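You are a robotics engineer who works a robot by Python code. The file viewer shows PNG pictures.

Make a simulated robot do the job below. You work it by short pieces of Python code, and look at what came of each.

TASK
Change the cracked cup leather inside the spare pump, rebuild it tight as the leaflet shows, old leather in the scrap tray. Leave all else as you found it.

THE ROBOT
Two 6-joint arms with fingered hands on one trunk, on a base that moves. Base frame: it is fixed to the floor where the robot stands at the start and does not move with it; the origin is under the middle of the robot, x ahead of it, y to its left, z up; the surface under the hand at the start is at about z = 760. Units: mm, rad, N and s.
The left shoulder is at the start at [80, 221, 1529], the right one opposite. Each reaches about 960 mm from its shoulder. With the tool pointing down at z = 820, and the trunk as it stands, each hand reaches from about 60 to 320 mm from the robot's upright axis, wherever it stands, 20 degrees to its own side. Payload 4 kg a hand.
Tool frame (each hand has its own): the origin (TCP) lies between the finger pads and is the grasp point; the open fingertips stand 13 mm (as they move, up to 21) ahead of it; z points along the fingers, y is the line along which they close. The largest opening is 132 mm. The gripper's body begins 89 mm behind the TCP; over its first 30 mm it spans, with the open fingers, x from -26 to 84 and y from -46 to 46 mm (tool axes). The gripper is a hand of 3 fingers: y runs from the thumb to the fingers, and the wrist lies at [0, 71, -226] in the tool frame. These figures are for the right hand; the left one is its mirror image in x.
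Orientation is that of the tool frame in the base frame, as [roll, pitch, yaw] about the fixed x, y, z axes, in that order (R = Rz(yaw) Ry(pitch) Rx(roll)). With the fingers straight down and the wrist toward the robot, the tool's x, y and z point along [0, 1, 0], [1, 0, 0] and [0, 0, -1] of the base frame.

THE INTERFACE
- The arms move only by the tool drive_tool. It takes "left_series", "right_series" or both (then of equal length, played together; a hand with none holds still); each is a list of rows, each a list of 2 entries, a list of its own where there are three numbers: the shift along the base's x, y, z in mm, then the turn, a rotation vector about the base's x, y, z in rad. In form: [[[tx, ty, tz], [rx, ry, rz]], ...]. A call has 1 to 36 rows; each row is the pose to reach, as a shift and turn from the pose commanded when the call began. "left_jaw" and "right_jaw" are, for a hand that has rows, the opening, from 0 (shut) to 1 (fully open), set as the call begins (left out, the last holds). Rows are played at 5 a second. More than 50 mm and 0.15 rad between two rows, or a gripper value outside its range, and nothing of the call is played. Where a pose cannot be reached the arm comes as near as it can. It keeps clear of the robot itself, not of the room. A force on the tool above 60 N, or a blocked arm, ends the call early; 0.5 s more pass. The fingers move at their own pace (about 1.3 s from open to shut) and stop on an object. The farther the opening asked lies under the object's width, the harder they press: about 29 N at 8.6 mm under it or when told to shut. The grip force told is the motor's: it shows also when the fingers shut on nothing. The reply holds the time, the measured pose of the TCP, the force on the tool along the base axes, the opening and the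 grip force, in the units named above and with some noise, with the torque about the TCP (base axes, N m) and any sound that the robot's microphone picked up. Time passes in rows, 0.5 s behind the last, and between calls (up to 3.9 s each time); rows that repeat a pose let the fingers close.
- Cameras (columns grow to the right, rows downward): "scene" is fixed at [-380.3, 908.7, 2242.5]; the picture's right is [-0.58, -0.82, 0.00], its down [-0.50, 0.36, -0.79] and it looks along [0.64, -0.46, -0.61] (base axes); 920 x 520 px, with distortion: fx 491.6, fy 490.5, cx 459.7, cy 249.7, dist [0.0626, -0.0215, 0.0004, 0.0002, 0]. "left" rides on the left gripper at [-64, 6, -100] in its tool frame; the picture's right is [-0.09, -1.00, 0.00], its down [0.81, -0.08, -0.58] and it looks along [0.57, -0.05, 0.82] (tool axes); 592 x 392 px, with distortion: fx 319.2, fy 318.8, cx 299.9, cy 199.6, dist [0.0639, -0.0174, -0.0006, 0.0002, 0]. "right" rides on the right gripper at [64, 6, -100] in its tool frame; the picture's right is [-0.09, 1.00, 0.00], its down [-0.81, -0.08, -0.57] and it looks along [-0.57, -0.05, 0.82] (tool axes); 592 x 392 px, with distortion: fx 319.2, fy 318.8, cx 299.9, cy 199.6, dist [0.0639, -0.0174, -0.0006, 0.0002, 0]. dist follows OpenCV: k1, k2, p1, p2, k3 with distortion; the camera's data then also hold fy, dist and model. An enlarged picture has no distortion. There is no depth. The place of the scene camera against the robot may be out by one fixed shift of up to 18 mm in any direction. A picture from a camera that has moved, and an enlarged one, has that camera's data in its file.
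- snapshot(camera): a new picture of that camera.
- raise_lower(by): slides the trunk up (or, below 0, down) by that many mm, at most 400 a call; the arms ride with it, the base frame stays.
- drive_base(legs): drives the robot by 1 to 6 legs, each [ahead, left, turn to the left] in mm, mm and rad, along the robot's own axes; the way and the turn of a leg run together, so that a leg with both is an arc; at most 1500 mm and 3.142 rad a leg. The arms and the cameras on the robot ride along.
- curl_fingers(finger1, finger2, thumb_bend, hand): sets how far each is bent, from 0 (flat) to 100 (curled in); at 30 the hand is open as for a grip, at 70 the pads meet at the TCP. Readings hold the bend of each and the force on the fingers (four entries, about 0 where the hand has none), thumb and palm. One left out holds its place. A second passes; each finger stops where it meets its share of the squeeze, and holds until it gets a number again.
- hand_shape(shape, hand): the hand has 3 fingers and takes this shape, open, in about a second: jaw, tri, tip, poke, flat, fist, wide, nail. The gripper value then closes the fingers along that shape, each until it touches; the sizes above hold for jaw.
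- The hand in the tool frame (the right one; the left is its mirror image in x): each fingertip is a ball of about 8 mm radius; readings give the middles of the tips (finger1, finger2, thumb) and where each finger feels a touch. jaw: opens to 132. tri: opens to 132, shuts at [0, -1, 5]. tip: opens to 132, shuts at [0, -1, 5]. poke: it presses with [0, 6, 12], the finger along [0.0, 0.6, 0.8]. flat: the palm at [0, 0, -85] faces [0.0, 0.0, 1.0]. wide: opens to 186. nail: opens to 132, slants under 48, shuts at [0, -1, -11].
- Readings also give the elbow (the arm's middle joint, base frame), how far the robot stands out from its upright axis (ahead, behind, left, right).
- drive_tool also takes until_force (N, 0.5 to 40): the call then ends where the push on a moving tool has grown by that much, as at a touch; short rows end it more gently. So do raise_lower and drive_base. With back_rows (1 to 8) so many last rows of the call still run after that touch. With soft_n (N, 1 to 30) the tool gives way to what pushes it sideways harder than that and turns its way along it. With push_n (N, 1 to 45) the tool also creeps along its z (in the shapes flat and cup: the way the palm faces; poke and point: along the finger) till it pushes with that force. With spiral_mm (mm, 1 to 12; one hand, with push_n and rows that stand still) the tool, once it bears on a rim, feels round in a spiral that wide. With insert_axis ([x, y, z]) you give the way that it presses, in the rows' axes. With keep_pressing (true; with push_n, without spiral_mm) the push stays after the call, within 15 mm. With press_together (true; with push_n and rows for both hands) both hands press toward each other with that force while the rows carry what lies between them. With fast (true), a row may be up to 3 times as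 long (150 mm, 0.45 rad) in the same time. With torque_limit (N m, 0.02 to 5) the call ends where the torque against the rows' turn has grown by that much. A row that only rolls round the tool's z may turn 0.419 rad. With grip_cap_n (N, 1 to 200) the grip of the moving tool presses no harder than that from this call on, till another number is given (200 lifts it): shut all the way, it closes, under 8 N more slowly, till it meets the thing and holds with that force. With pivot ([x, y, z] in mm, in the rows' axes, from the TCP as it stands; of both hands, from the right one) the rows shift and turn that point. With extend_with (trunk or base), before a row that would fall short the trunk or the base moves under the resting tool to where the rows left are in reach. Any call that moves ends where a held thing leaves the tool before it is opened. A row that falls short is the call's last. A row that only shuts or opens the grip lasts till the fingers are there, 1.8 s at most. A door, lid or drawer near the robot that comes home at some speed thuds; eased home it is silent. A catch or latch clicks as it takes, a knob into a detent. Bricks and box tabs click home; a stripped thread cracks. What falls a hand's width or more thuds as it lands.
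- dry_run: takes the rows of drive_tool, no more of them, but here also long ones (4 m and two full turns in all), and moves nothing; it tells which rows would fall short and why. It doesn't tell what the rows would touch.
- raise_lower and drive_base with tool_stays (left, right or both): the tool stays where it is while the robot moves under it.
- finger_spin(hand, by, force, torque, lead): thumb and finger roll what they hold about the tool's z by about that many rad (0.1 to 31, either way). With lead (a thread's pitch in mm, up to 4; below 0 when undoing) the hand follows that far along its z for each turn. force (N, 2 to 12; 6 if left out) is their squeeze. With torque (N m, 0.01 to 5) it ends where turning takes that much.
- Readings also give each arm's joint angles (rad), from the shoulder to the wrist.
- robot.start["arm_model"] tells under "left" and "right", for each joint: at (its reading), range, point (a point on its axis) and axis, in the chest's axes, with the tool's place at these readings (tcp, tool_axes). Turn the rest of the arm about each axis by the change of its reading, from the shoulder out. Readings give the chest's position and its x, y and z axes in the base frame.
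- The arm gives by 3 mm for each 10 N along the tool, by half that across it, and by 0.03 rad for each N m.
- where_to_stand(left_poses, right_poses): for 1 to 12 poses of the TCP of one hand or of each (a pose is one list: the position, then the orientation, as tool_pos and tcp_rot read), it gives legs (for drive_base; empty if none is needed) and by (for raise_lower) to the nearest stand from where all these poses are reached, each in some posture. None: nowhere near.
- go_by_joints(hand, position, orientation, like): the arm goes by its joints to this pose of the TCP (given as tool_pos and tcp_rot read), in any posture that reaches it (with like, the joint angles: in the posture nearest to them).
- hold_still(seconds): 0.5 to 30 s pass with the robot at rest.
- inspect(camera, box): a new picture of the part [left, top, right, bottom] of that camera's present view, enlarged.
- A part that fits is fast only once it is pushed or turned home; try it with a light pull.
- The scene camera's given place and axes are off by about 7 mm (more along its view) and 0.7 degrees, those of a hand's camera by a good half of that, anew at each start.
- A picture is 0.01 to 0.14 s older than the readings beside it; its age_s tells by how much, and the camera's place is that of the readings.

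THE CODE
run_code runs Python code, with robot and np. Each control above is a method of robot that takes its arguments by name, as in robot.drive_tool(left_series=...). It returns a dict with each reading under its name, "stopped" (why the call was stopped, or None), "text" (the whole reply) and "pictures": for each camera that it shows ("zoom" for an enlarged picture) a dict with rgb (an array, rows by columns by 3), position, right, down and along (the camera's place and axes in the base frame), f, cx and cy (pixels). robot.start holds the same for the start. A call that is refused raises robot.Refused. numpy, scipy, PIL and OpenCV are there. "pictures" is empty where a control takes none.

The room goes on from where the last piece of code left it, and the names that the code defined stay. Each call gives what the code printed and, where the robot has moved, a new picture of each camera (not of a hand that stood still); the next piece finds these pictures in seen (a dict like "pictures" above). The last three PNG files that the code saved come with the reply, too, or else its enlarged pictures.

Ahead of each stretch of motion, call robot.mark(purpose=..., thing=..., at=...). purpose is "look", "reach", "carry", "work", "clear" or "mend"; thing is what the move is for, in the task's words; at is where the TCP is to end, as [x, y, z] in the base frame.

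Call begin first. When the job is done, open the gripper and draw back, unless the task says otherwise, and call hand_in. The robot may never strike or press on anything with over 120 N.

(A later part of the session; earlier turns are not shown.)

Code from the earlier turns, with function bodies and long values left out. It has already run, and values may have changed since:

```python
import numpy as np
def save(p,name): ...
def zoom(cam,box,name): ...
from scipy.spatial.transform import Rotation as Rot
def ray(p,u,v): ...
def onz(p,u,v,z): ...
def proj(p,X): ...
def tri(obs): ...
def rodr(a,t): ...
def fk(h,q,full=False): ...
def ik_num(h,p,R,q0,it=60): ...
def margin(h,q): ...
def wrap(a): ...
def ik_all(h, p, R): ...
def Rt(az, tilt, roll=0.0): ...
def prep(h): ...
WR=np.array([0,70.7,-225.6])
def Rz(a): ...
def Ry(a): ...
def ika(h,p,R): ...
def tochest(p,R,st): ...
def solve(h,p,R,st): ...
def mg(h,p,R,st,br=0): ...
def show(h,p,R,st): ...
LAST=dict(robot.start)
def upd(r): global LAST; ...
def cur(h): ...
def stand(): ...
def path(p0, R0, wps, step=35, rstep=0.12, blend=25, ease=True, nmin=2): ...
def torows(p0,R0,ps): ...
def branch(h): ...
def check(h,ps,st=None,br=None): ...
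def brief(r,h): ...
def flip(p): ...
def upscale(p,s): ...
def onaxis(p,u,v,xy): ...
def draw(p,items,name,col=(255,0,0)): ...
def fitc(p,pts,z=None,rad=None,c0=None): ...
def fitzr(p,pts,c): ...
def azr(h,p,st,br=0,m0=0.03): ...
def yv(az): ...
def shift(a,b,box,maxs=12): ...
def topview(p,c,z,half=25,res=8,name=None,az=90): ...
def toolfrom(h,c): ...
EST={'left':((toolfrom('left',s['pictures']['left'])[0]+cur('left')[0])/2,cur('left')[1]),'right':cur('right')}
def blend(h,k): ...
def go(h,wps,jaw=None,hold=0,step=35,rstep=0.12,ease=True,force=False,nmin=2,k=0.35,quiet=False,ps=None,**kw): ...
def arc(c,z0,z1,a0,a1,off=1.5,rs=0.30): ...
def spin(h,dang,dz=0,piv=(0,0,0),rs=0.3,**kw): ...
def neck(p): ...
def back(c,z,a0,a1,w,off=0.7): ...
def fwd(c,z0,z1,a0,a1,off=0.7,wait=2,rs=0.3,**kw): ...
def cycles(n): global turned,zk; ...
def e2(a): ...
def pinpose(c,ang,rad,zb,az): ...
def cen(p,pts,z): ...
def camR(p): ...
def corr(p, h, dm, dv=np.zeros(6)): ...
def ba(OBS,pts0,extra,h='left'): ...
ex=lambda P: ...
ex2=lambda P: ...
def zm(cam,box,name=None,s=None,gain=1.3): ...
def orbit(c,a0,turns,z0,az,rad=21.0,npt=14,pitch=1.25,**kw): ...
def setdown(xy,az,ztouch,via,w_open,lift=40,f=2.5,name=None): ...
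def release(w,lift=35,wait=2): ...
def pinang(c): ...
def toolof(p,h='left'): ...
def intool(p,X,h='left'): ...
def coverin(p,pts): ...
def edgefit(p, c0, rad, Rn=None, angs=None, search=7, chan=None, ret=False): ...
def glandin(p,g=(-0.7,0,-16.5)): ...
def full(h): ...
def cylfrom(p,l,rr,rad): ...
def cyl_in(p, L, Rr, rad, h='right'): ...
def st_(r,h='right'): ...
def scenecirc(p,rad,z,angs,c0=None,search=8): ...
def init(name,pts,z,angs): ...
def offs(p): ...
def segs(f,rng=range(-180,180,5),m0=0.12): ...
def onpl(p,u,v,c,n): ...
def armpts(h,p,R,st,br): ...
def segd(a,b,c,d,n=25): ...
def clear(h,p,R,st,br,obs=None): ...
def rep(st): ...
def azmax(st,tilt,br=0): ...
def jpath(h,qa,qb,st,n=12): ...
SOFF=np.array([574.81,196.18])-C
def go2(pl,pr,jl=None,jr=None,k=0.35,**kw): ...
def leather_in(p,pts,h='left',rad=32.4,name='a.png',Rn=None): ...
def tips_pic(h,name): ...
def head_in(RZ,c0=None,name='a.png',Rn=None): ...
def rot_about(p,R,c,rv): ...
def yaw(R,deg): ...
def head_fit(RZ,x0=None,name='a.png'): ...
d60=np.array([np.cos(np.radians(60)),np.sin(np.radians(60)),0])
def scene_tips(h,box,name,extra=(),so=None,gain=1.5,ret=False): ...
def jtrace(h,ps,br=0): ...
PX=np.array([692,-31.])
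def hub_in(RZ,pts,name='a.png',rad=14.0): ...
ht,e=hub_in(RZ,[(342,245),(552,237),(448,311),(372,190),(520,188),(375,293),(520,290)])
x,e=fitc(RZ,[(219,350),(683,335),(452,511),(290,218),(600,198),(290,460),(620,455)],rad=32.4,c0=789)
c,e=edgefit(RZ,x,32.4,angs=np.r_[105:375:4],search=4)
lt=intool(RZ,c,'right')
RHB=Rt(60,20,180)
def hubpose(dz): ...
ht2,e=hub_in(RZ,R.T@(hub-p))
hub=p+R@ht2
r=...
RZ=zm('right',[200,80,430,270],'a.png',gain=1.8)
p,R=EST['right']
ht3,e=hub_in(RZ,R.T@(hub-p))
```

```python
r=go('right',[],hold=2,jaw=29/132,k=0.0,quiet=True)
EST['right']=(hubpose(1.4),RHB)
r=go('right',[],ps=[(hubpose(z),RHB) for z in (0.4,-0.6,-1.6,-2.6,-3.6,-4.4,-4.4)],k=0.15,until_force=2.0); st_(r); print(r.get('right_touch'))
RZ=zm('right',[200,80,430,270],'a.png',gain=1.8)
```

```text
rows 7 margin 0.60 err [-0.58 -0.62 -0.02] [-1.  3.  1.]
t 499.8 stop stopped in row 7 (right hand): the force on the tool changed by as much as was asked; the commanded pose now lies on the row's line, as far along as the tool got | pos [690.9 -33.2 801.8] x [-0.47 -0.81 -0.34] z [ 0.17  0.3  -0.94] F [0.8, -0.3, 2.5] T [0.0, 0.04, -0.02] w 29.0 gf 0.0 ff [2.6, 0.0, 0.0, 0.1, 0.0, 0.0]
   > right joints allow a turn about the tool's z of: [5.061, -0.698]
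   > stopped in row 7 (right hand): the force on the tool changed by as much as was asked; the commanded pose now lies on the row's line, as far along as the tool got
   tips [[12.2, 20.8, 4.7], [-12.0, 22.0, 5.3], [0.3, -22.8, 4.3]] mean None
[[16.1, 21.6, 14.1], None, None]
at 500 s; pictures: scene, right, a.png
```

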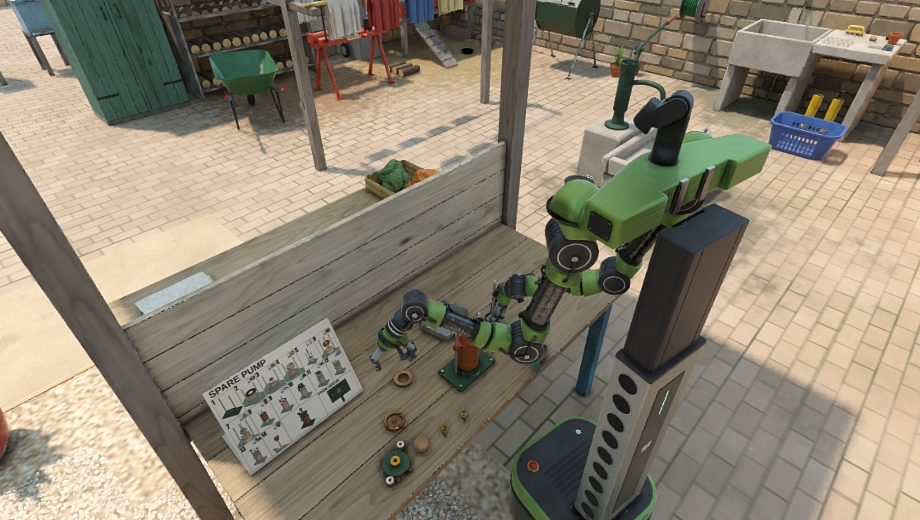

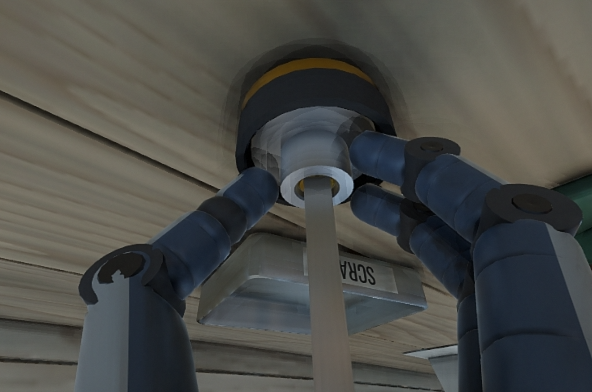

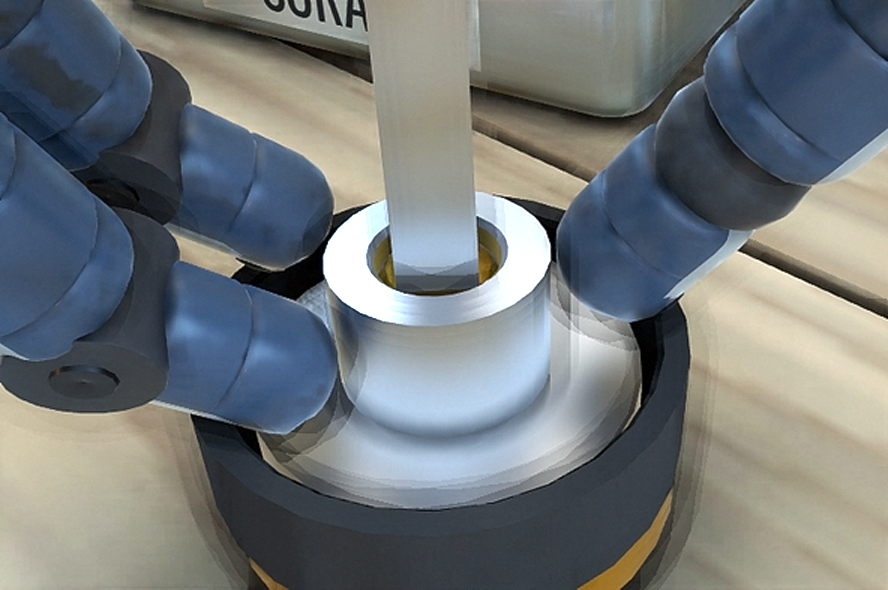

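```python
p,R=EST['right']; p=p+[0,0,0.6]
r=go('right',[],ps=[(p,R)],hold=7,jaw=12/132,grip_cap_n=12,k=0.15); st_(r); print(r.get('right_touch'))
FG0=zm('right',[200,60,430,270],'b.png',gain=1.8); SPf=zm('scene',[470,265,540,335],None,gain=1.4)
p,R=EST['right']; FOL_OFF=(p.copy(),R.copy())
robot.mark(purpose='work',thing='follower',at=(p+[0,0,4]).tolist())
r=go('right',[],ps=[(p+[0,0,z],R) for z in (1,2,3.2,4.5)],hold=2,k=0.1); st_(r); print(r.get('right_touch'))
FG1=zm('right',[200,60,430,270],'a.png',gain=1.8); SPg=zm('scene',[470,265,540,335],None,gain=1.4); print('rod tip',shift(SPf,SPg,(372,100,398,135),30))
```

```text
rows 8 margin 0.61 err [-0.4  0.5 -0.7] [0. 0. 0.]
t 501.7 stop None | pos [690.5 -32.7 801.7] x [-0.47 -0.81 -0.34] z [ 0.17  0.3  -0.94] F [0.5, -1.4, -0.1] T [-0.01, 0.05, 0.06] w 21.8 gf 12.0 ff [6.4, 3.7, 0.0, 0.0, 10.5, 0.0]
   > right joints allow a turn about the tool's z of: [5.061, -0.698]
   tips [[12.1, 17.1, 5.0], [-11.2, 15.3, 4.0], [0.3, -18.5, 3.1]] mean [1.04, -0.43, 0.15]
[[9.8, 12.0, 5.7], [-8.3, 10.0, 3.6], [2.1, -13.4, 2.9]]
rows 6 margin 0.62 err [ 0.36  1.93 -2.09] [-1. -2. -1.]
t 503.0 stop None | pos [691.2 -31.2 804.7] x [-0.47 -0.81 -0.34] z [ 0.17  0.29 -0.94] F [-0.7, 0.9, -6.1] T [0.02, 0.0, -0.03] w 20.3 gf 12.0 ff [5.9, 3.1, 0.0, 0.0, 8.0, 0.1]
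   > right joints allow a turn about the tool's z of: [5.061, -0.698]
   tips [[12.0, 17.3, 6.3], [-11.2, 15.3, 4.0], [0.3, -18.5, 3.1]] mean [-0.13, 0.33, -5.45]
[[10.3, 11.4, 6.1], [-8.3, 11.2, 7.5], [2.2, -11.8, 2.8]]
rod tip (array([-25.82,  24.14]), 0.804)
at 503 s; pictures: scene, right, b.png, a.png
```

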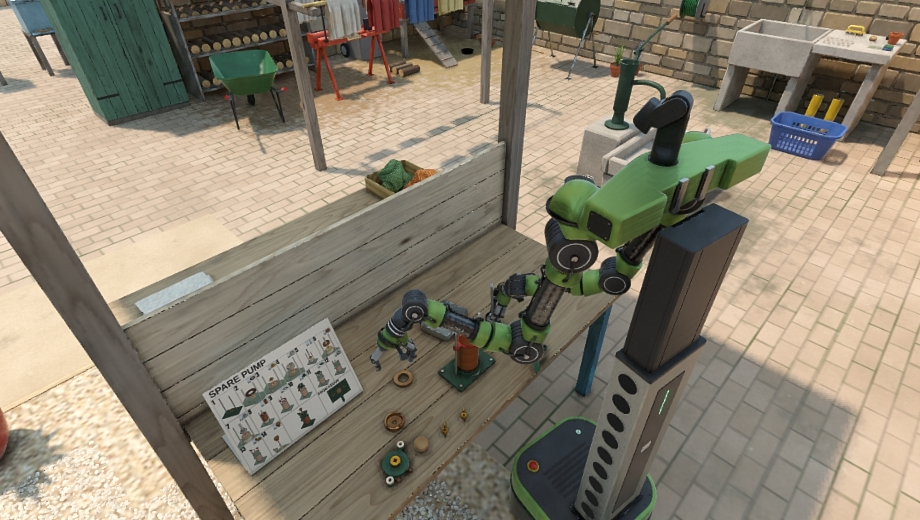

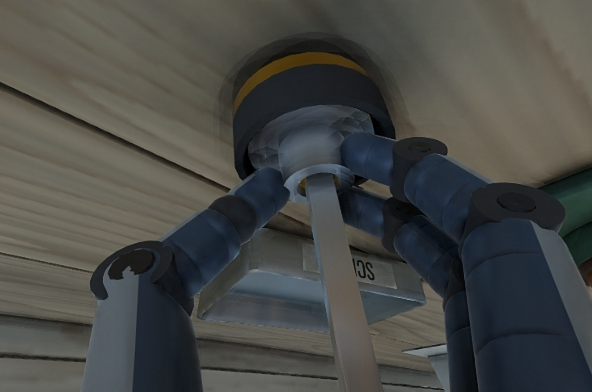

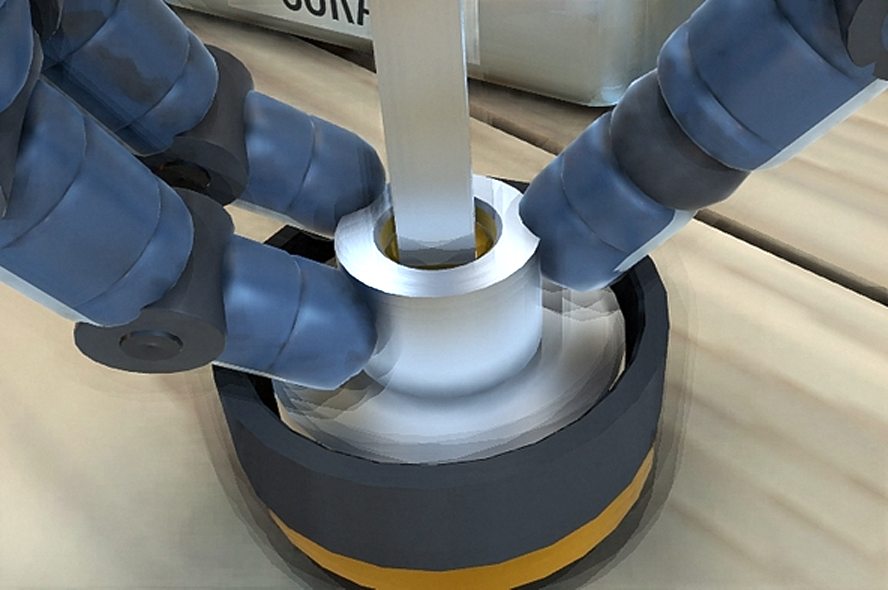

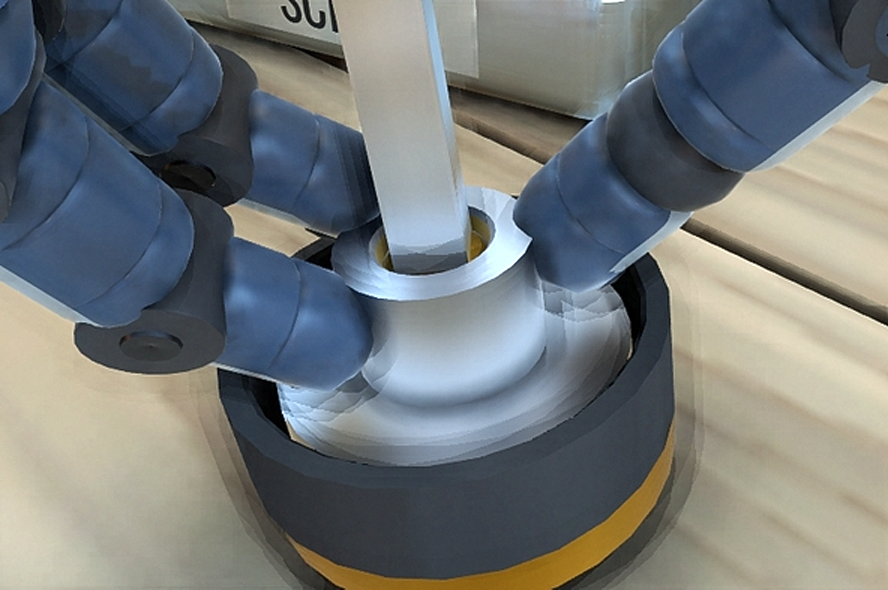

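```python
p,R=EST['right']
robot.mark(purpose='mend',thing='piston rod',at=FOL_OFF[0].tolist())
r=go('right',[],ps=[(p+[0,0,-z],R) for z in (1.2,2.4,3.4,4.2)],hold=1,k=0.1); 
r=go('right',[],hold=2,jaw=30/132,k=0.1); st_(r); print(r.get('right_touch'))
SPh=zm('scene',[470,265,540,335],'b.png',gain=1.4); print('rod tip',shift(SPf,SPh,(372,100,398,135),30))
robot.mark(purpose='reach',thing='piston rod',at=[692,-31,1010])
r=upd(robot.hand_shape(shape='poke',hand='left')); print(r['left_fingertips'],r['left_bend'])
RZ=zm('right',[200,80,430,270],'a.png',gain=1.8)
```

```text
rows 5 margin 0.62 err [-0.28  0.23  3.21] [ 0. -1. -1.]
t 504.1 stop None | pos [690.6 -32.7 805.6] x [-0.47 -0.81 -0.34] z [ 0.17  0.3  -0.94] F [0.5, -1.7, 3.7] T [-0.01, 0.01, 0.01] w 20.7 gf 12.0 ff [6.3, 5.6, 0.1, 0.0, 10.7, 0.1]
   > right joints allow a turn about the tool's z of: [5.061, -0.698]
rows 2 margin 0.62 err [ 1.05 -0.39  0.49] [ 0. -1.  1.]
t 505.4 stop None | pos [691.9 -33.3 803.2] x [-0.47 -0.81 -0.34] z [ 0.17  0.3  -0.94] F [1.5, -0.6, -0.8] T [0.0, 0.0, 0.0] w 26.6 gf 0.0 ff [1.1, 0.0, 0.0, 0.0, 0.2, 0.0]
   > right joints allow a turn about the tool's z of: [5.061, -0.698]
   tips [[12.7, 21.5, 5.0], [-12.6, 18.1, 3.8], [-1.1, -21.7, 4.8]] mean [0.49, -1.13, 0.97]
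[[15.5, 27.1, 9.6], None, None]
rod tip (array([ 2.69, -4.63]), 0.903)
[[-12.3, 13.0, -21.2], [12.1, 13.2, -20.7], [-0.3, 26.2, -11.8]] [75.0, 75.0, 72.0]
at 507 s; pictures: scene, right, left, b.png, a.png
```

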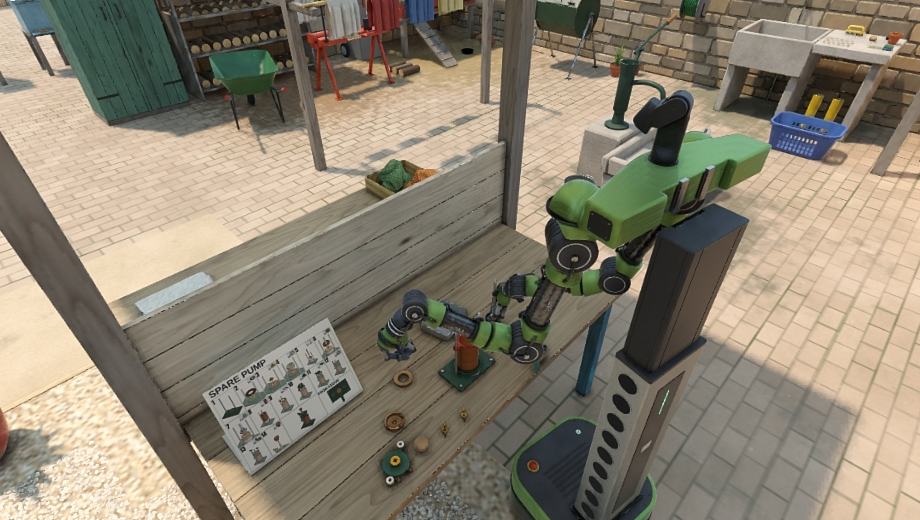

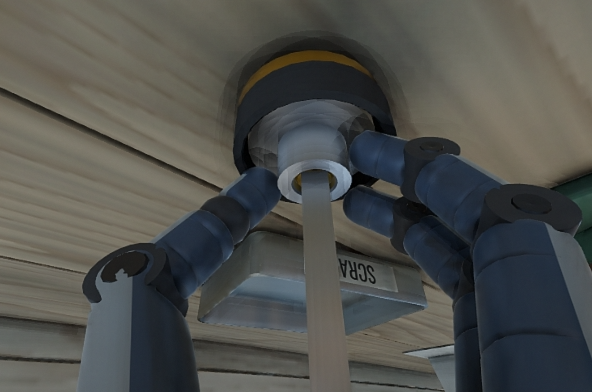

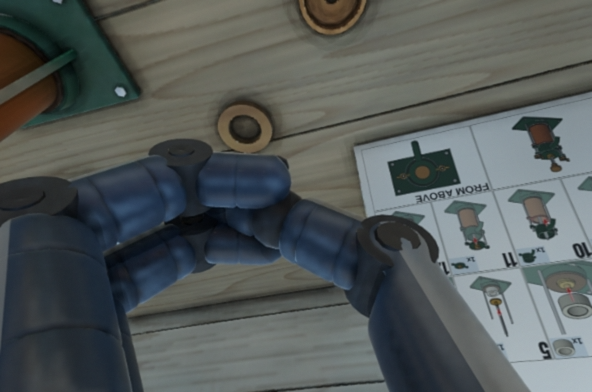

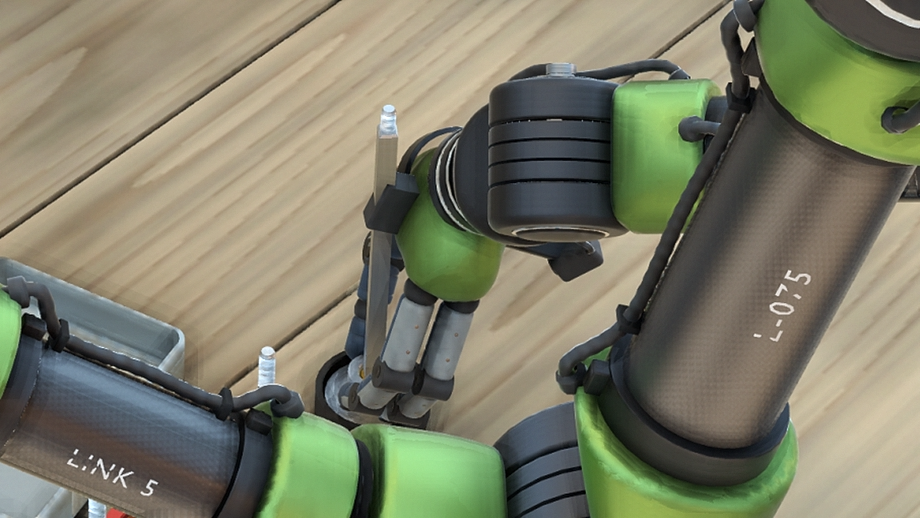

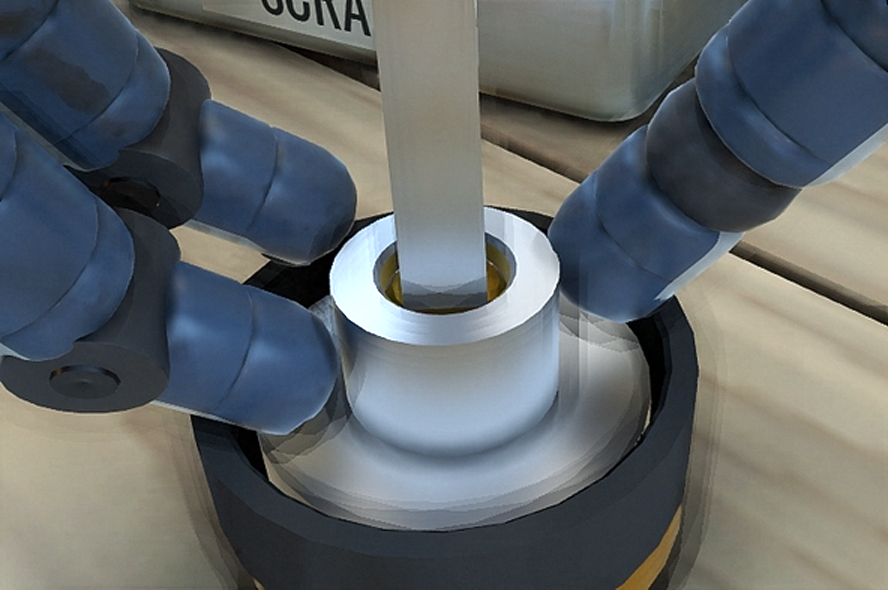

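```python
def Rpoke(ay,inc=36.9):   # tool y toward azimuth ay, hand leaning so that the thumb points down
    R0=Rt(ay+90,0,0); return R0@Rot.from_rotvec([np.radians(inc),0,0]).as_matrix()
for ay in (130,140,150,160,170,180):
    Rk=Rpoke(ay); tp=np.r_[PX,993]-Rk@np.array([0,6,12.]); w=tp+Rk@WR
    s,e,w2=armpts('right',*EST['right'],stand(),0); sl,el,wl=armpts('left',tp,Rk,stand(),0)
    print(ay,(Rk@[0,.6,.8]).round(2),[mg('left',tp,Rk,stand(),b).round(2) for b in (0,1)],solve('left',tp,Rk,stand())[0].round(2),'wrist',w.round(0),'gap to right arm',min(segd(a_,b_,c_,d_) for a_,b_ in [(el,wl),(wl,tp)] for c_,d_ in [(e,w2),(w2,EST['right'][0])]).round(0),clear('left',tp,Rk,stand(),0).round(0))
print(LAST['left_joint angles'])
```

```text
130 [ 0. -0. -1.] [np.float64(0.68), np.float64(0.68)] [ 0.03 -0.17  0.    1.88  1.19 -0.97  1.91] wrist [ 567.  118. 1144.] gap to right arm 90.0 130.0
140 [ 0. -0. -1.] [np.float64(0.63), np.float64(0.63)] [-0.05 -0.23  0.    1.94  1.06 -0.74  2.05] wrist [ 543.   94. 1144.] gap to right arm 89.0 136.0
150 [ 0. -0. -1.] [np.float64(0.59), np.float64(0.52)] [-0.15 -0.28  0.    1.98  0.8  -0.51  2.32] wrist [ 524.   66. 1144.] gap to right arm 85.0 148.0
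160 [ 0. -0. -1.] [np.float64(0.08), np.float64(-0.07)] [-0.27 -0.3   0.    1.99  0.21 -0.36  2.92] wrist [ 509.   35. 1144.] gap to right arm 77.0 162.0
170 [ 0. -0. -1.] [np.float64(0.43), np.float64(0.28)] [-0.4  -0.29  0.    1.99 -0.56 -0.42 -2.57] wrist [ 501.    3. 1144.] gap to right arm 68.0 176.0
180 [ 0. -0. -1.] [np.float64(0.6), np.float64(0.6)] [-0.51 -0.26  0.    1.96 -0.96 -0.62 -2.16] wrist [ 498.  -31. 1144.] gap to right arm 60.0 189.0
[0.913, 0.122, 0.0, 1.957, -0.234, -1.41, -2.66]
at 507 s; pictures: none, as the robot has not moved
```

```python
RKp=Rpoke(178,15); tp=np.r_[PX,993]-RKp@np.array([0,6,12.]); pre=tp+[0,0,55]
p,R=EST['left']
ps=path(p,R,[((600,330,1075),Rpoke(-125,3)),((670,110,1080),Rpoke(-165,10)),(pre,RKp,25)],step=36,rstep=0.12)
print(len(ps),check('left',ps).round(2),solve('left',tp,RKp,stand())[0].round(2))
d=robot.dry_run(left_series=torows(p,R,ps+[(tp,RKp)])); print(d['text'][:600])
robot.mark(purpose='reach',thing='piston rod',at=pre.tolist())
r=go('left',[],ps=ps,k=0.4); st_(r,'left'); print(r['left_bend'],r['left_shape'])
LA=full('left'); save(LA,'a.png')
a=zm('scene',[460,245,545,325],'b.png',gain=1.4)
```

```text
19 [0.34 0.31 0.3  0.28 0.27 0.26 0.24 0.23 0.22 0.2  0.19 0.17 0.16 0.18 0.19 0.2  0.2  0.21 0.21] [-0.4  -0.07  0.    1.97 -0.36 -1.   -2.73]
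left hand would fall short: row 20 (row 20: the arm would meet the other arm; short by 10.0 mm and 0.0 rad; the last pose is in reach with the trunk moved by -50.0 mm; with extend_with the robot looks for a place from which the rows are in reach)
left fingertips at the last pose, as now bent (base frame): [[676.0, -19.0, 1023.0], [675.0, -43.0, 1023.0], [666.0, -31.0, 1011.0]]
rows 19 margin 0.16 err [-0.59 -2.61  0.16] [0. 2. 3.]
t 511.4 stop None | pos [ 694.1  -33.7 1061.3] x [-0.03 -1.    0.  ] z [ 0.26 -0.01 -0.97] F [-0.1, 0.1, 1.3] T [0.03, 0.01, -0.02] w 0.2 gf 0.1 ff [0.1, 0.0, 0.1, 0.0, 0.0, 0.0]
   > left joints allow a turn about the tool's z of: [0.175, -1.396]
   tips [[-11.8, 13.5, -22.4], [12.5, 12.6, -21.6], [0.5, 26.2, -12.6]] mean None
[75.0, 75.0, 76.0] poke
at 511 s; pictures: scene, left, a.png, b.png
```

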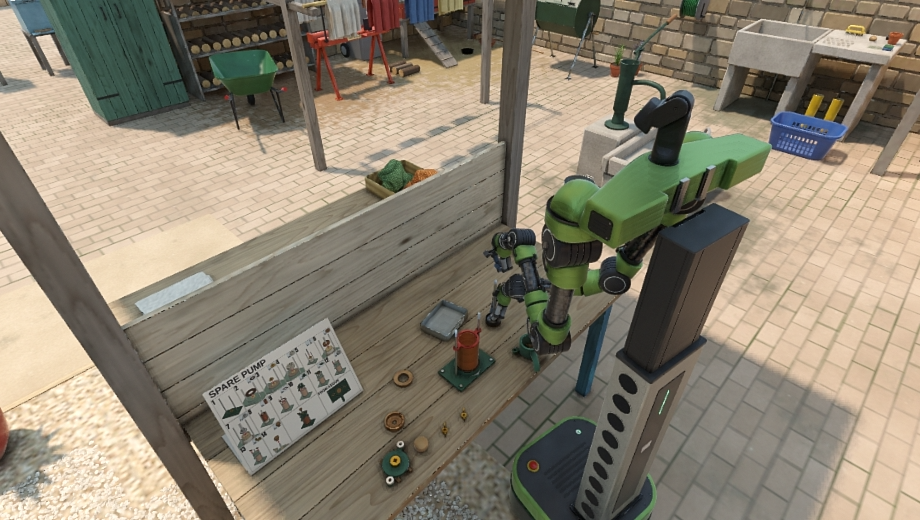

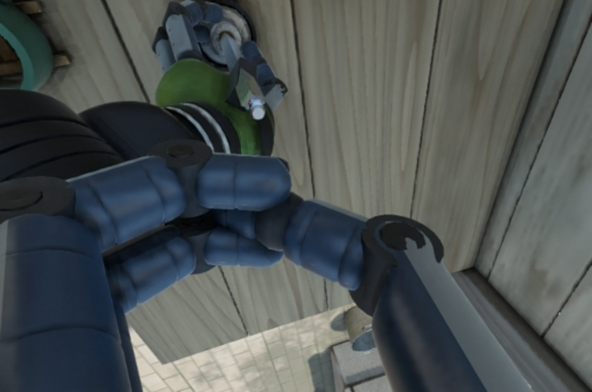

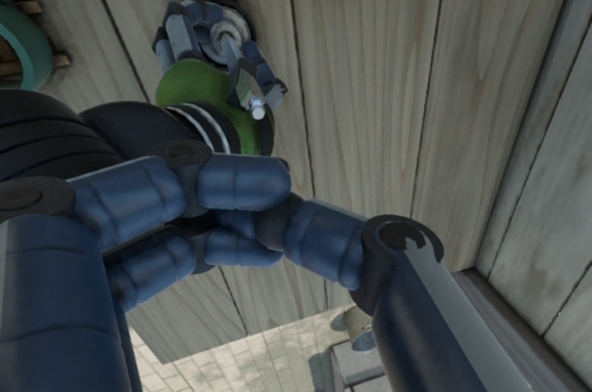

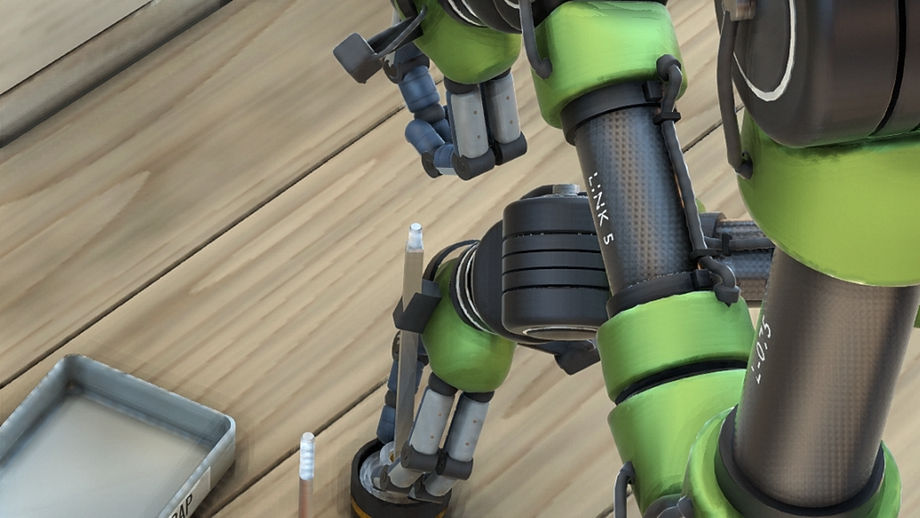

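```python
RV=Rt(-8,0,0); TB=np.array([0,-9,4.0]); tp=np.r_[PX,993+8]-RV@TB
p,R=EST['left']; pre=tp+[0,0,62]
ps=path(p,R,[(pre,RV)],rstep=0.14); print(len(ps),check('left',ps).round(2),mg('left',tp,RV,stand(),0))
d=robot.dry_run(left_series=torows(p,R,ps+[(tp+[0,0,30],RV),(tp+[0,0,-4],RV)])); print(d['text'][:400])
```

```text
12 [ 0.28  0.42  0.53  0.55  0.46  0.36  0.27  0.18  0.09 -0.   -0.09 -0.13] -0.01315672439947102
left hand would fall short: row 11, 12, 13, 14 (row 11: joint 5 at its end (1 is at the shoulder); short by 2.0 mm and 0.14 rad; no clear posture reaches the last pose from here; it does with the base -71.0 mm ahead and 71.0 to the left; it does with the tool turned by [0.157, -0.209, 0.0] rad about the base axes; with extend_with the robot looks for a place from which the rows are in reach)
left
at 511 s; pictures: scene
```

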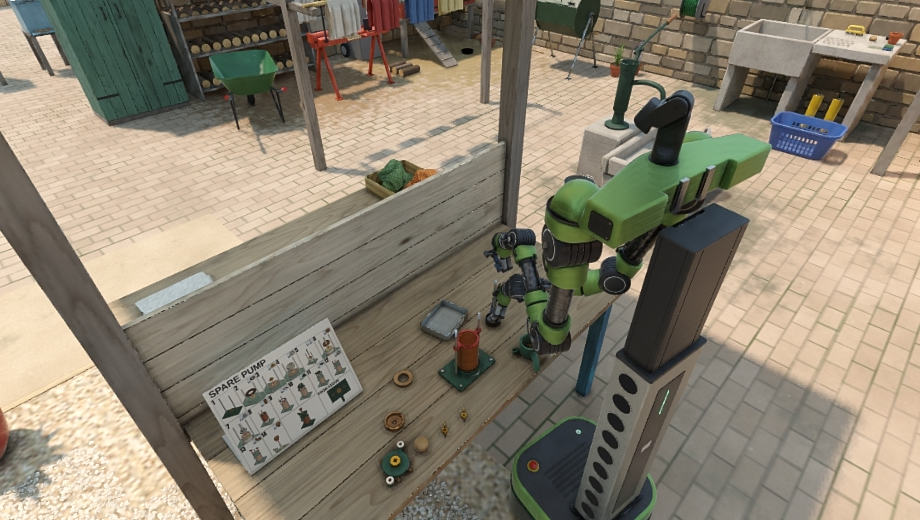

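```python
for az,t in [(-25,0),(-25,8),(-35,0),(-45,0),(-15,10)]:
    RV=Rt(az,t,0); tp=np.r_[PX,993+8]-RV@TB; pre=tp+[0,0,62]
    ps=path(p,R,[(pre,RV)],rstep=0.14)
    d=robot.dry_run(left_series=torows(p,R,ps+[(tp+[0,0,30],RV),(tp+[0,0,-8],RV)])); print(az,t,check('left',ps).min().round(2),d['text'][:160].split('\n')[0])
```

```text
-25 0 0.03 every row is in reach
-25 8 0.11 every row is in reach
-35 0 0.12 left hand would fall short: row 11 (row 11: the arm would meet the other arm; short by 4.0 mm and 0.0 rad; the last pose is in reach with the trunk moved by -50
-45 0 0.22 left hand would fall short: row 10 (row 10: the arm would meet the other arm; short by 6.0 mm and 0.0 rad; the last pose is in reach with the trunk moved by -50
-15 10 0.03 every row is in reach
at 511 s; pictures: scene
```

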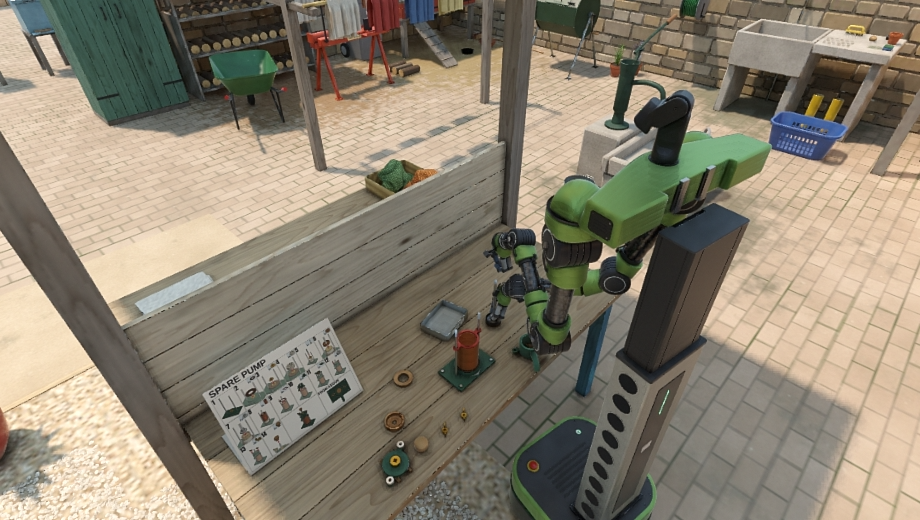

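```python
pr0,Rr0=EST['right']; hub=np.array([692,-31.5,801.7])
def Rhub(az,tilt,lean): 
    d=np.array([np.cos(np.radians(az)),np.sin(np.radians(az)),0]); return Rot.from_rotvec(d*np.radians(lean)).as_matrix()@Rt(az,tilt,180)
for azr,lean in [(60,0),(60,6),(75,6),(90,6)]:
  for az,t in [(-22,8),(-15,12)]:
    RV=Rt(az,t,0); tp=np.r_[PX,993+8]-RV@TB; Rq=Rhub(azr,20,lean); g=hub+[0,0,-6]-Rq@np.array([0,0.7,4.6])
    L=[(tp+[0,0,62],RV),(tp+[0,0,30],RV),(tp+[0,0,-3],RV)]+[(tp+[0,0,-3],RV)]*4
    Rr=[(g,Rq)]*3+[(g+[0,0,z],Rq) for z in (10,20,30,45)]
    d=robot.dry_run(left_series=torows(p,R,L),right_series=torows(pr0,Rr0,Rr)); print(azr,lean,'|',az,t,mg('left',tp+[0,0,62],RV,stand(),0).round(2),[l[:110] for l in d['text'].split('\n') if 'fingertips' not in l])
```

```text
60 0 | -22 8 0.08 ['right hand would fall short: row 4, 5, 6, 7 (row 4: the arm would meet the other arm; short by 4.0 mm and 0.0 ']
60 0 | -15 12 0.05 ['right hand would fall short: row 5, 6, 7 (row 5: the arm would meet the other arm; short by 12.0 mm and 0.0 ra']
60 6 | -22 8 0.08 ['left hand would fall short: row 3, 4, 5 (row 3: the arm would meet the other arm; short by 17.0 mm and 0.0 rad', 'right hand would fall short: row 4, 5 (row 4: the arm would meet the other arm; short by 10.0 mm and 0.0 rad; ']
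60 6 | -15 12 0.05 ['left hand would fall short: row 3, 4, 5 (row 3: the arm would meet the other arm; short by 15.0 mm and 0.0 rad', 'right hand would fall short: row 4, 5 (row 4: the arm would meet the other arm; short by 10.0 mm and 0.0 rad; ']
75 6 | -22 8 0.08 ['left hand would fall short: row 3, 4, 5 (row 3: the arm would meet the other arm; short by 23.0 mm and 0.0 rad', 'right hand would fall short: row 4, 5 (row 4: the arm would meet the other arm; short by 10.0 mm and 0.0 rad; ']
75 6 | -15 12 0.05 ['left hand would fall short: row 3, 4, 5 (row 3: the arm would meet the other arm; short by 23.0 mm and 0.0 rad', 'right hand would fall short: row 4, 5 (row 4: the arm would meet the other arm; short by 10.0 mm and 0.0 rad; ']
90 6 | -22 8 0.08 ['left hand would fall short: row 3, 4, 5 (row 3: the arm would meet the other arm; short by 21.0 mm and 0.0 rad', 'right hand would fall short: row 4, 5 (row 4: the arm would meet the other arm; short by 10.0 mm and 0.0 rad; ']
90 6 | -15 12 0.05 ['left hand would fall short: row 3, 4, 5 (row 3: the arm would meet the other arm; short by 25.0 mm and 0.0 rad', 'right hand would fall short: row 4, 5 (row 4: the arm would meet the other arm; short by 10.0 mm and 0.0 rad; ']
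at 511 s; pictures: scene
```

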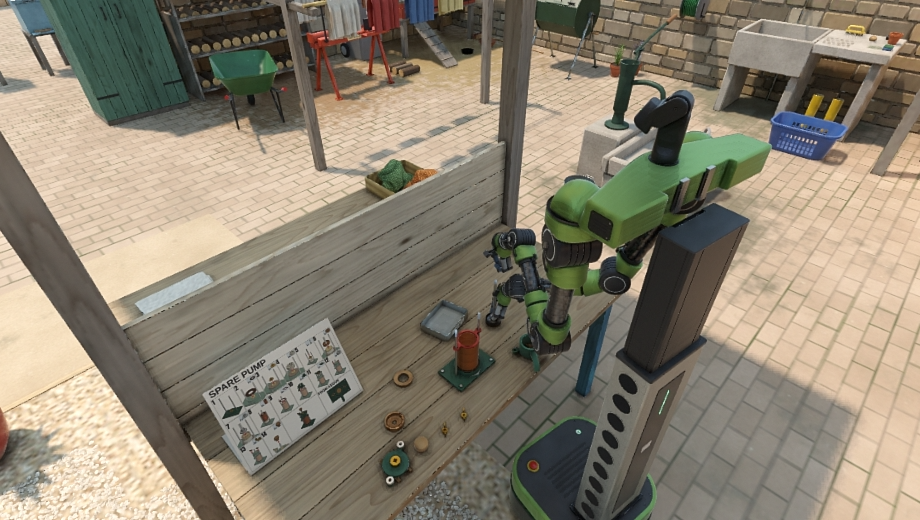

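```python
FB=np.array([-12,8,5.])
for azr,lean in [(60,0),(60,5)]:
  for ay,inc in [(-120,-20),(-120,-30),(-140,-30),(-155,-30)]:
    RV=Rpoke(ay,inc); tp=np.r_[PX,993+8]-RV@FB; Rq=Rhub(azr,20,lean); g=hub+[0,0,-6]-Rq@np.array([0,0.7,4.6])
    L=[(tp+[0,0,62],RV),(tp+[0,0,30],RV),(tp+[0,0,-3],RV)]+[(tp+[0,0,-3],RV)]*4
    Rr=[(g,Rq)]*3+[(g+[0,0,z],Rq) for z in (10,20,30,45)]
    d=robot.dry_run(left_series=torows(p,R,L),right_series=torows(pr0,Rr0,Rr)); print(azr,lean,'|',ay,inc,mg('left',tp+[0,0,62],RV,stand(),0).round(2),[l[:110] for l in d['text'].split('\n') if 'fingertips' not in l])
```

```text
60 0 | -120 -20 0.04 ['every row is in reach']
60 0 | -120 -30 0.03 ['every row is in reach']
60 0 | -140 -30 0.1 ['every row is in reach']
60 0 | -155 -30 0.14 ['every row is in reach']
60 5 | -120 -20 0.04 ['every row is in reach']
60 5 | -120 -30 0.03 ['every row is in reach']
60 5 | -140 -30 0.1 ['every row is in reach']
60 5 | -155 -30 0.14 ['every row is in reach']
at 511 s; pictures: scene
```

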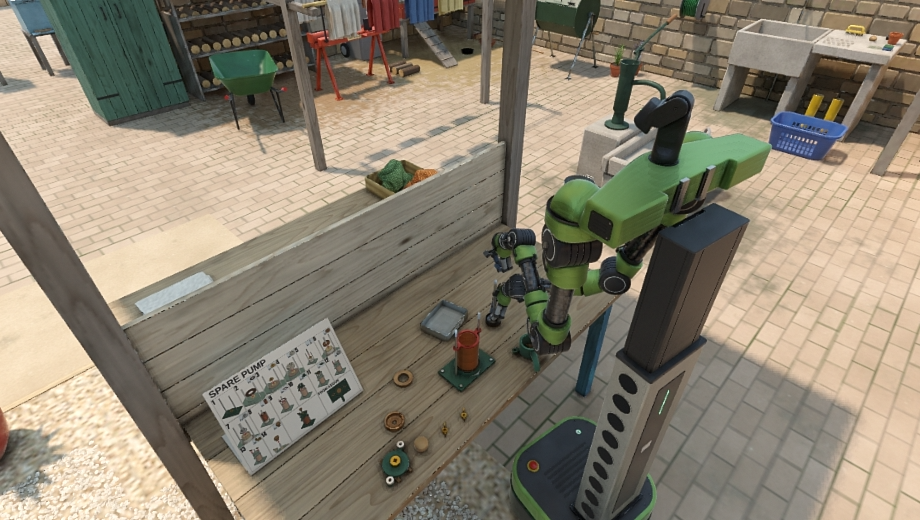

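```python
r=upd(robot.hand_shape(shape='tip',hand='left')); print(r['left_fingertips'])
RV=Rpoke(-152,-22); tp=np.r_[PX,993+8]-RV@FB; pre=tp+[0,0,22]
p,R=EST['left']
ps=[(p,R)]*2+path(p,R,[(p+[5,5,0],Rpoke(-168,-5)),(pre+[0,0,18],RV),(pre,RV,12)],rstep=0.12); print(len(ps),check('left',ps).round(2))
robot.mark(purpose='reach',thing='piston rod',at=pre.tolist())
r=go('left',[],ps=ps,jaw=0,grip_cap_n=200,k=0.4); st_(r,'left'); print(r['left_bend'],r['left_shape'],LAST['right_gripper_force'])
LZ=zm('left',[200,80,400,230],'a.png',gain=1.5)
a=zm('scene',[470,255,530,310],'b.png',gain=1.4)
```

```text
[[-11.6, 69.1, 7.6], [11.4, 67.9, 5.4], [0.0, -71.5, 5.7]]
12 [0.21 0.21 0.22 0.26 0.29 0.32 0.37 0.33 0.28 0.24 0.27 0.29]
rows 12 margin 0.21 err [ 1.06  1.13 -0.04] [-5. -2. -3.]
t 519.6 stop None | pos [ 706.9  -36.1 1024.6] x [ 0.47 -0.88  0.01] z [-0.33 -0.18 -0.93] F [0.4, -0.6, -0.2] T [-0.03, 0.0, -0.01] w 0.0 gf 29.5 ff [0.0, 0.0, 0.0, 0.0, 0.0, 0.0]
   > left joints allow a turn about the tool's z of: [0.524, -0.524]
   tips [[-12.0, 0.8, 2.5], [12.1, 0.6, 2.9], [0.1, 2.0, 0.3]] mean None
[73.0, 73.0, 74.0] tip 0.1
at 520 s; pictures: scene, left, a.png, b.png
```

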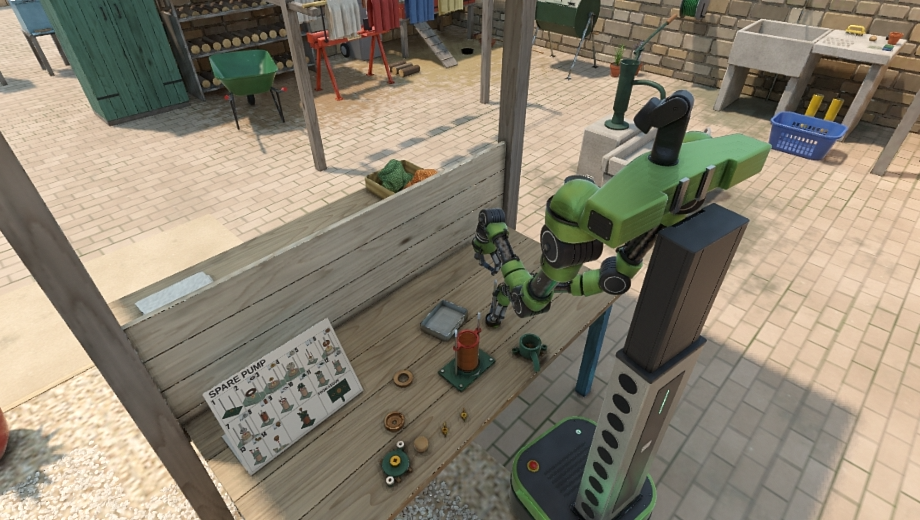

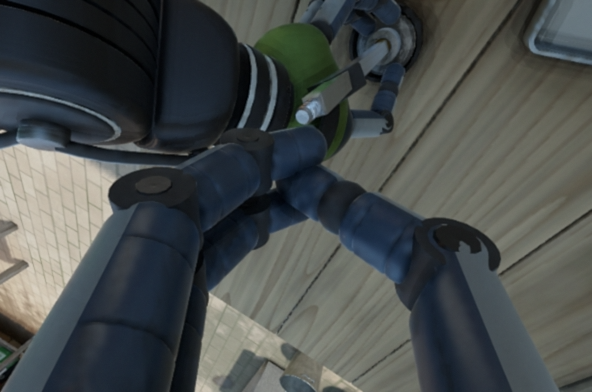

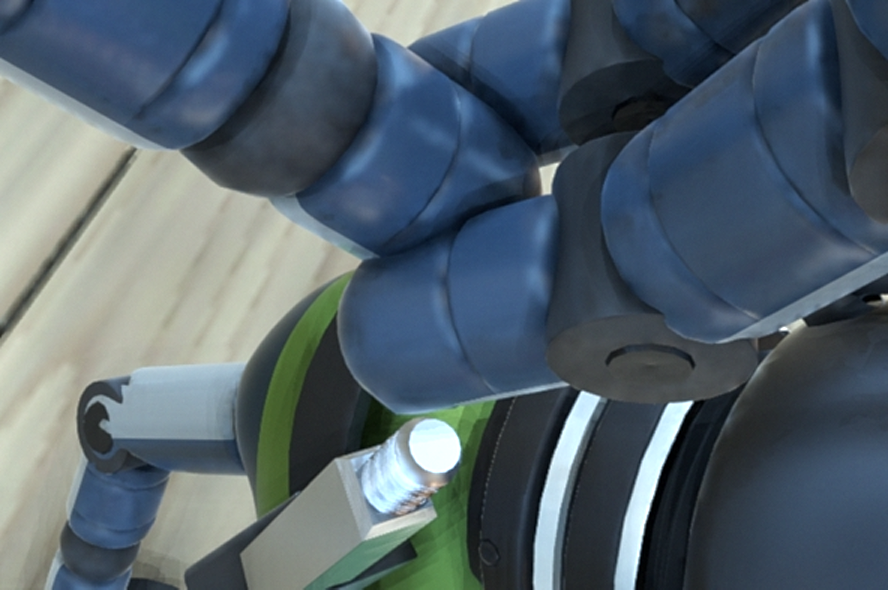

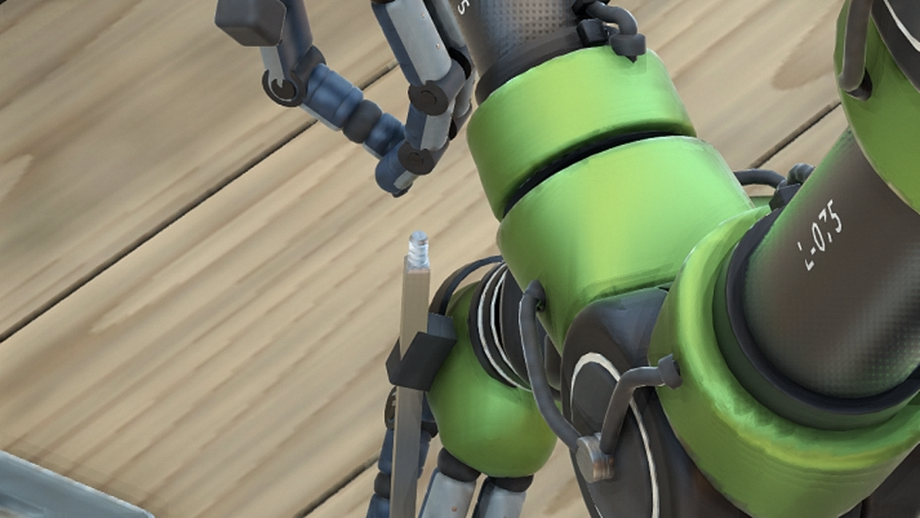

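```python
p,R=EST['left']; t,Rt_=toolof(LZ)
print(t,p)
for z in (991,993,995,997): print(z,onz(LZ,434,445,z).round(1),(onz(a,419,237,z)-np.r_[SOFF,0]).round(1))
u=np.linalg.norm(ray(LZ,407,445)[1]-ray(LZ,461,445)[1]); print('dist for 5.6/6 mm flat',5.6/u,6/u,np.linalg.norm(onz(LZ,434,445,993)-LZ['position']))
# the hub's bore, far below on the same upright line
print('hub',onz(dict(full('left')),381,42,801.7).round(1))
```

```text
[ 706.93  -36.09 1023.78] [ 706.26  -36.78 1024.62]
991 [688.4 -33.6 991. ] [688.2 -33.3 991. ]
993 [688.7 -32.6 993. ] [686.5 -31.8 993. ]
995 [688.9 -31.5 995. ] [684.8 -30.3 995. ]
997 [689.2 -30.5 997. ] [683.1 -28.8 997. ]
dist for 5.6/6 mm flat 135.02651466781222 144.6712657155131 141.71445216366942
hub [684.7 -29.  801.7]
at 520 s; pictures: none, as the robot has not moved
```

```python
tipt=intool(LZ,onz(LZ,434,445,991.5)); tip=p+R@tipt; print(tipt,tip)
FB=np.array([-12,0.7,2.7]); yb=R[:,1].copy(); yb[2]=0; yb/=np.linalg.norm(yb)
tp=tip+[0,0,8.5]-yb*1.2-RV@FB
robot.mark(purpose='reach',thing='piston rod',at=tp.tolist())
r=go('left',[(tp+[0,0,9],RV,7),(tp+[0,0,-4],RV,2)],until_force=3); st_(r,'left'); print(r.get('left_touch'))
LZ=zm('left',[230,90,370,195],'a.png',gain=1.5)
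a2=zm('scene',[480,268,510,298],'b.png',gain=1.4)
```

```text
[-11.14   1.91  35.53] [687.75 -34.06 992.38]
rows 11 margin 0.29 err [-1.51 -0.69  5.68] [-2. -4. -2.]
t 522.2 stop stopped in row 10 (left hand): the force on the tool changed by as much as was asked; the commanded pose now lies on the row's line, as far along as the tool got | pos [ 694.4  -44.  1004.8] x [ 0.47 -0.88  0.  ] z [-0.33 -0.18 -0.93] F [-0.5, -0.3, 0.7] T [0.0, 0.04, 0.04] w 0.0 gf 28.9 ff [0.0, 0.1, 0.1, 0.1, 0.0, 0.1]
   > left joints allow a turn about the tool's z of: [0.524, -0.698]
   > stopped in row 10 (left hand): the force on the tool changed by as much as was asked; the commanded pose now lies on the row's line, as far along as the tool got
   tips [[-11.9, 0.8, 2.3], [12.1, 0.6, 2.9], [0.1, 2.0, 0.3]] mean None
None
at 522 s; pictures: scene, left, a.png, b.png
```

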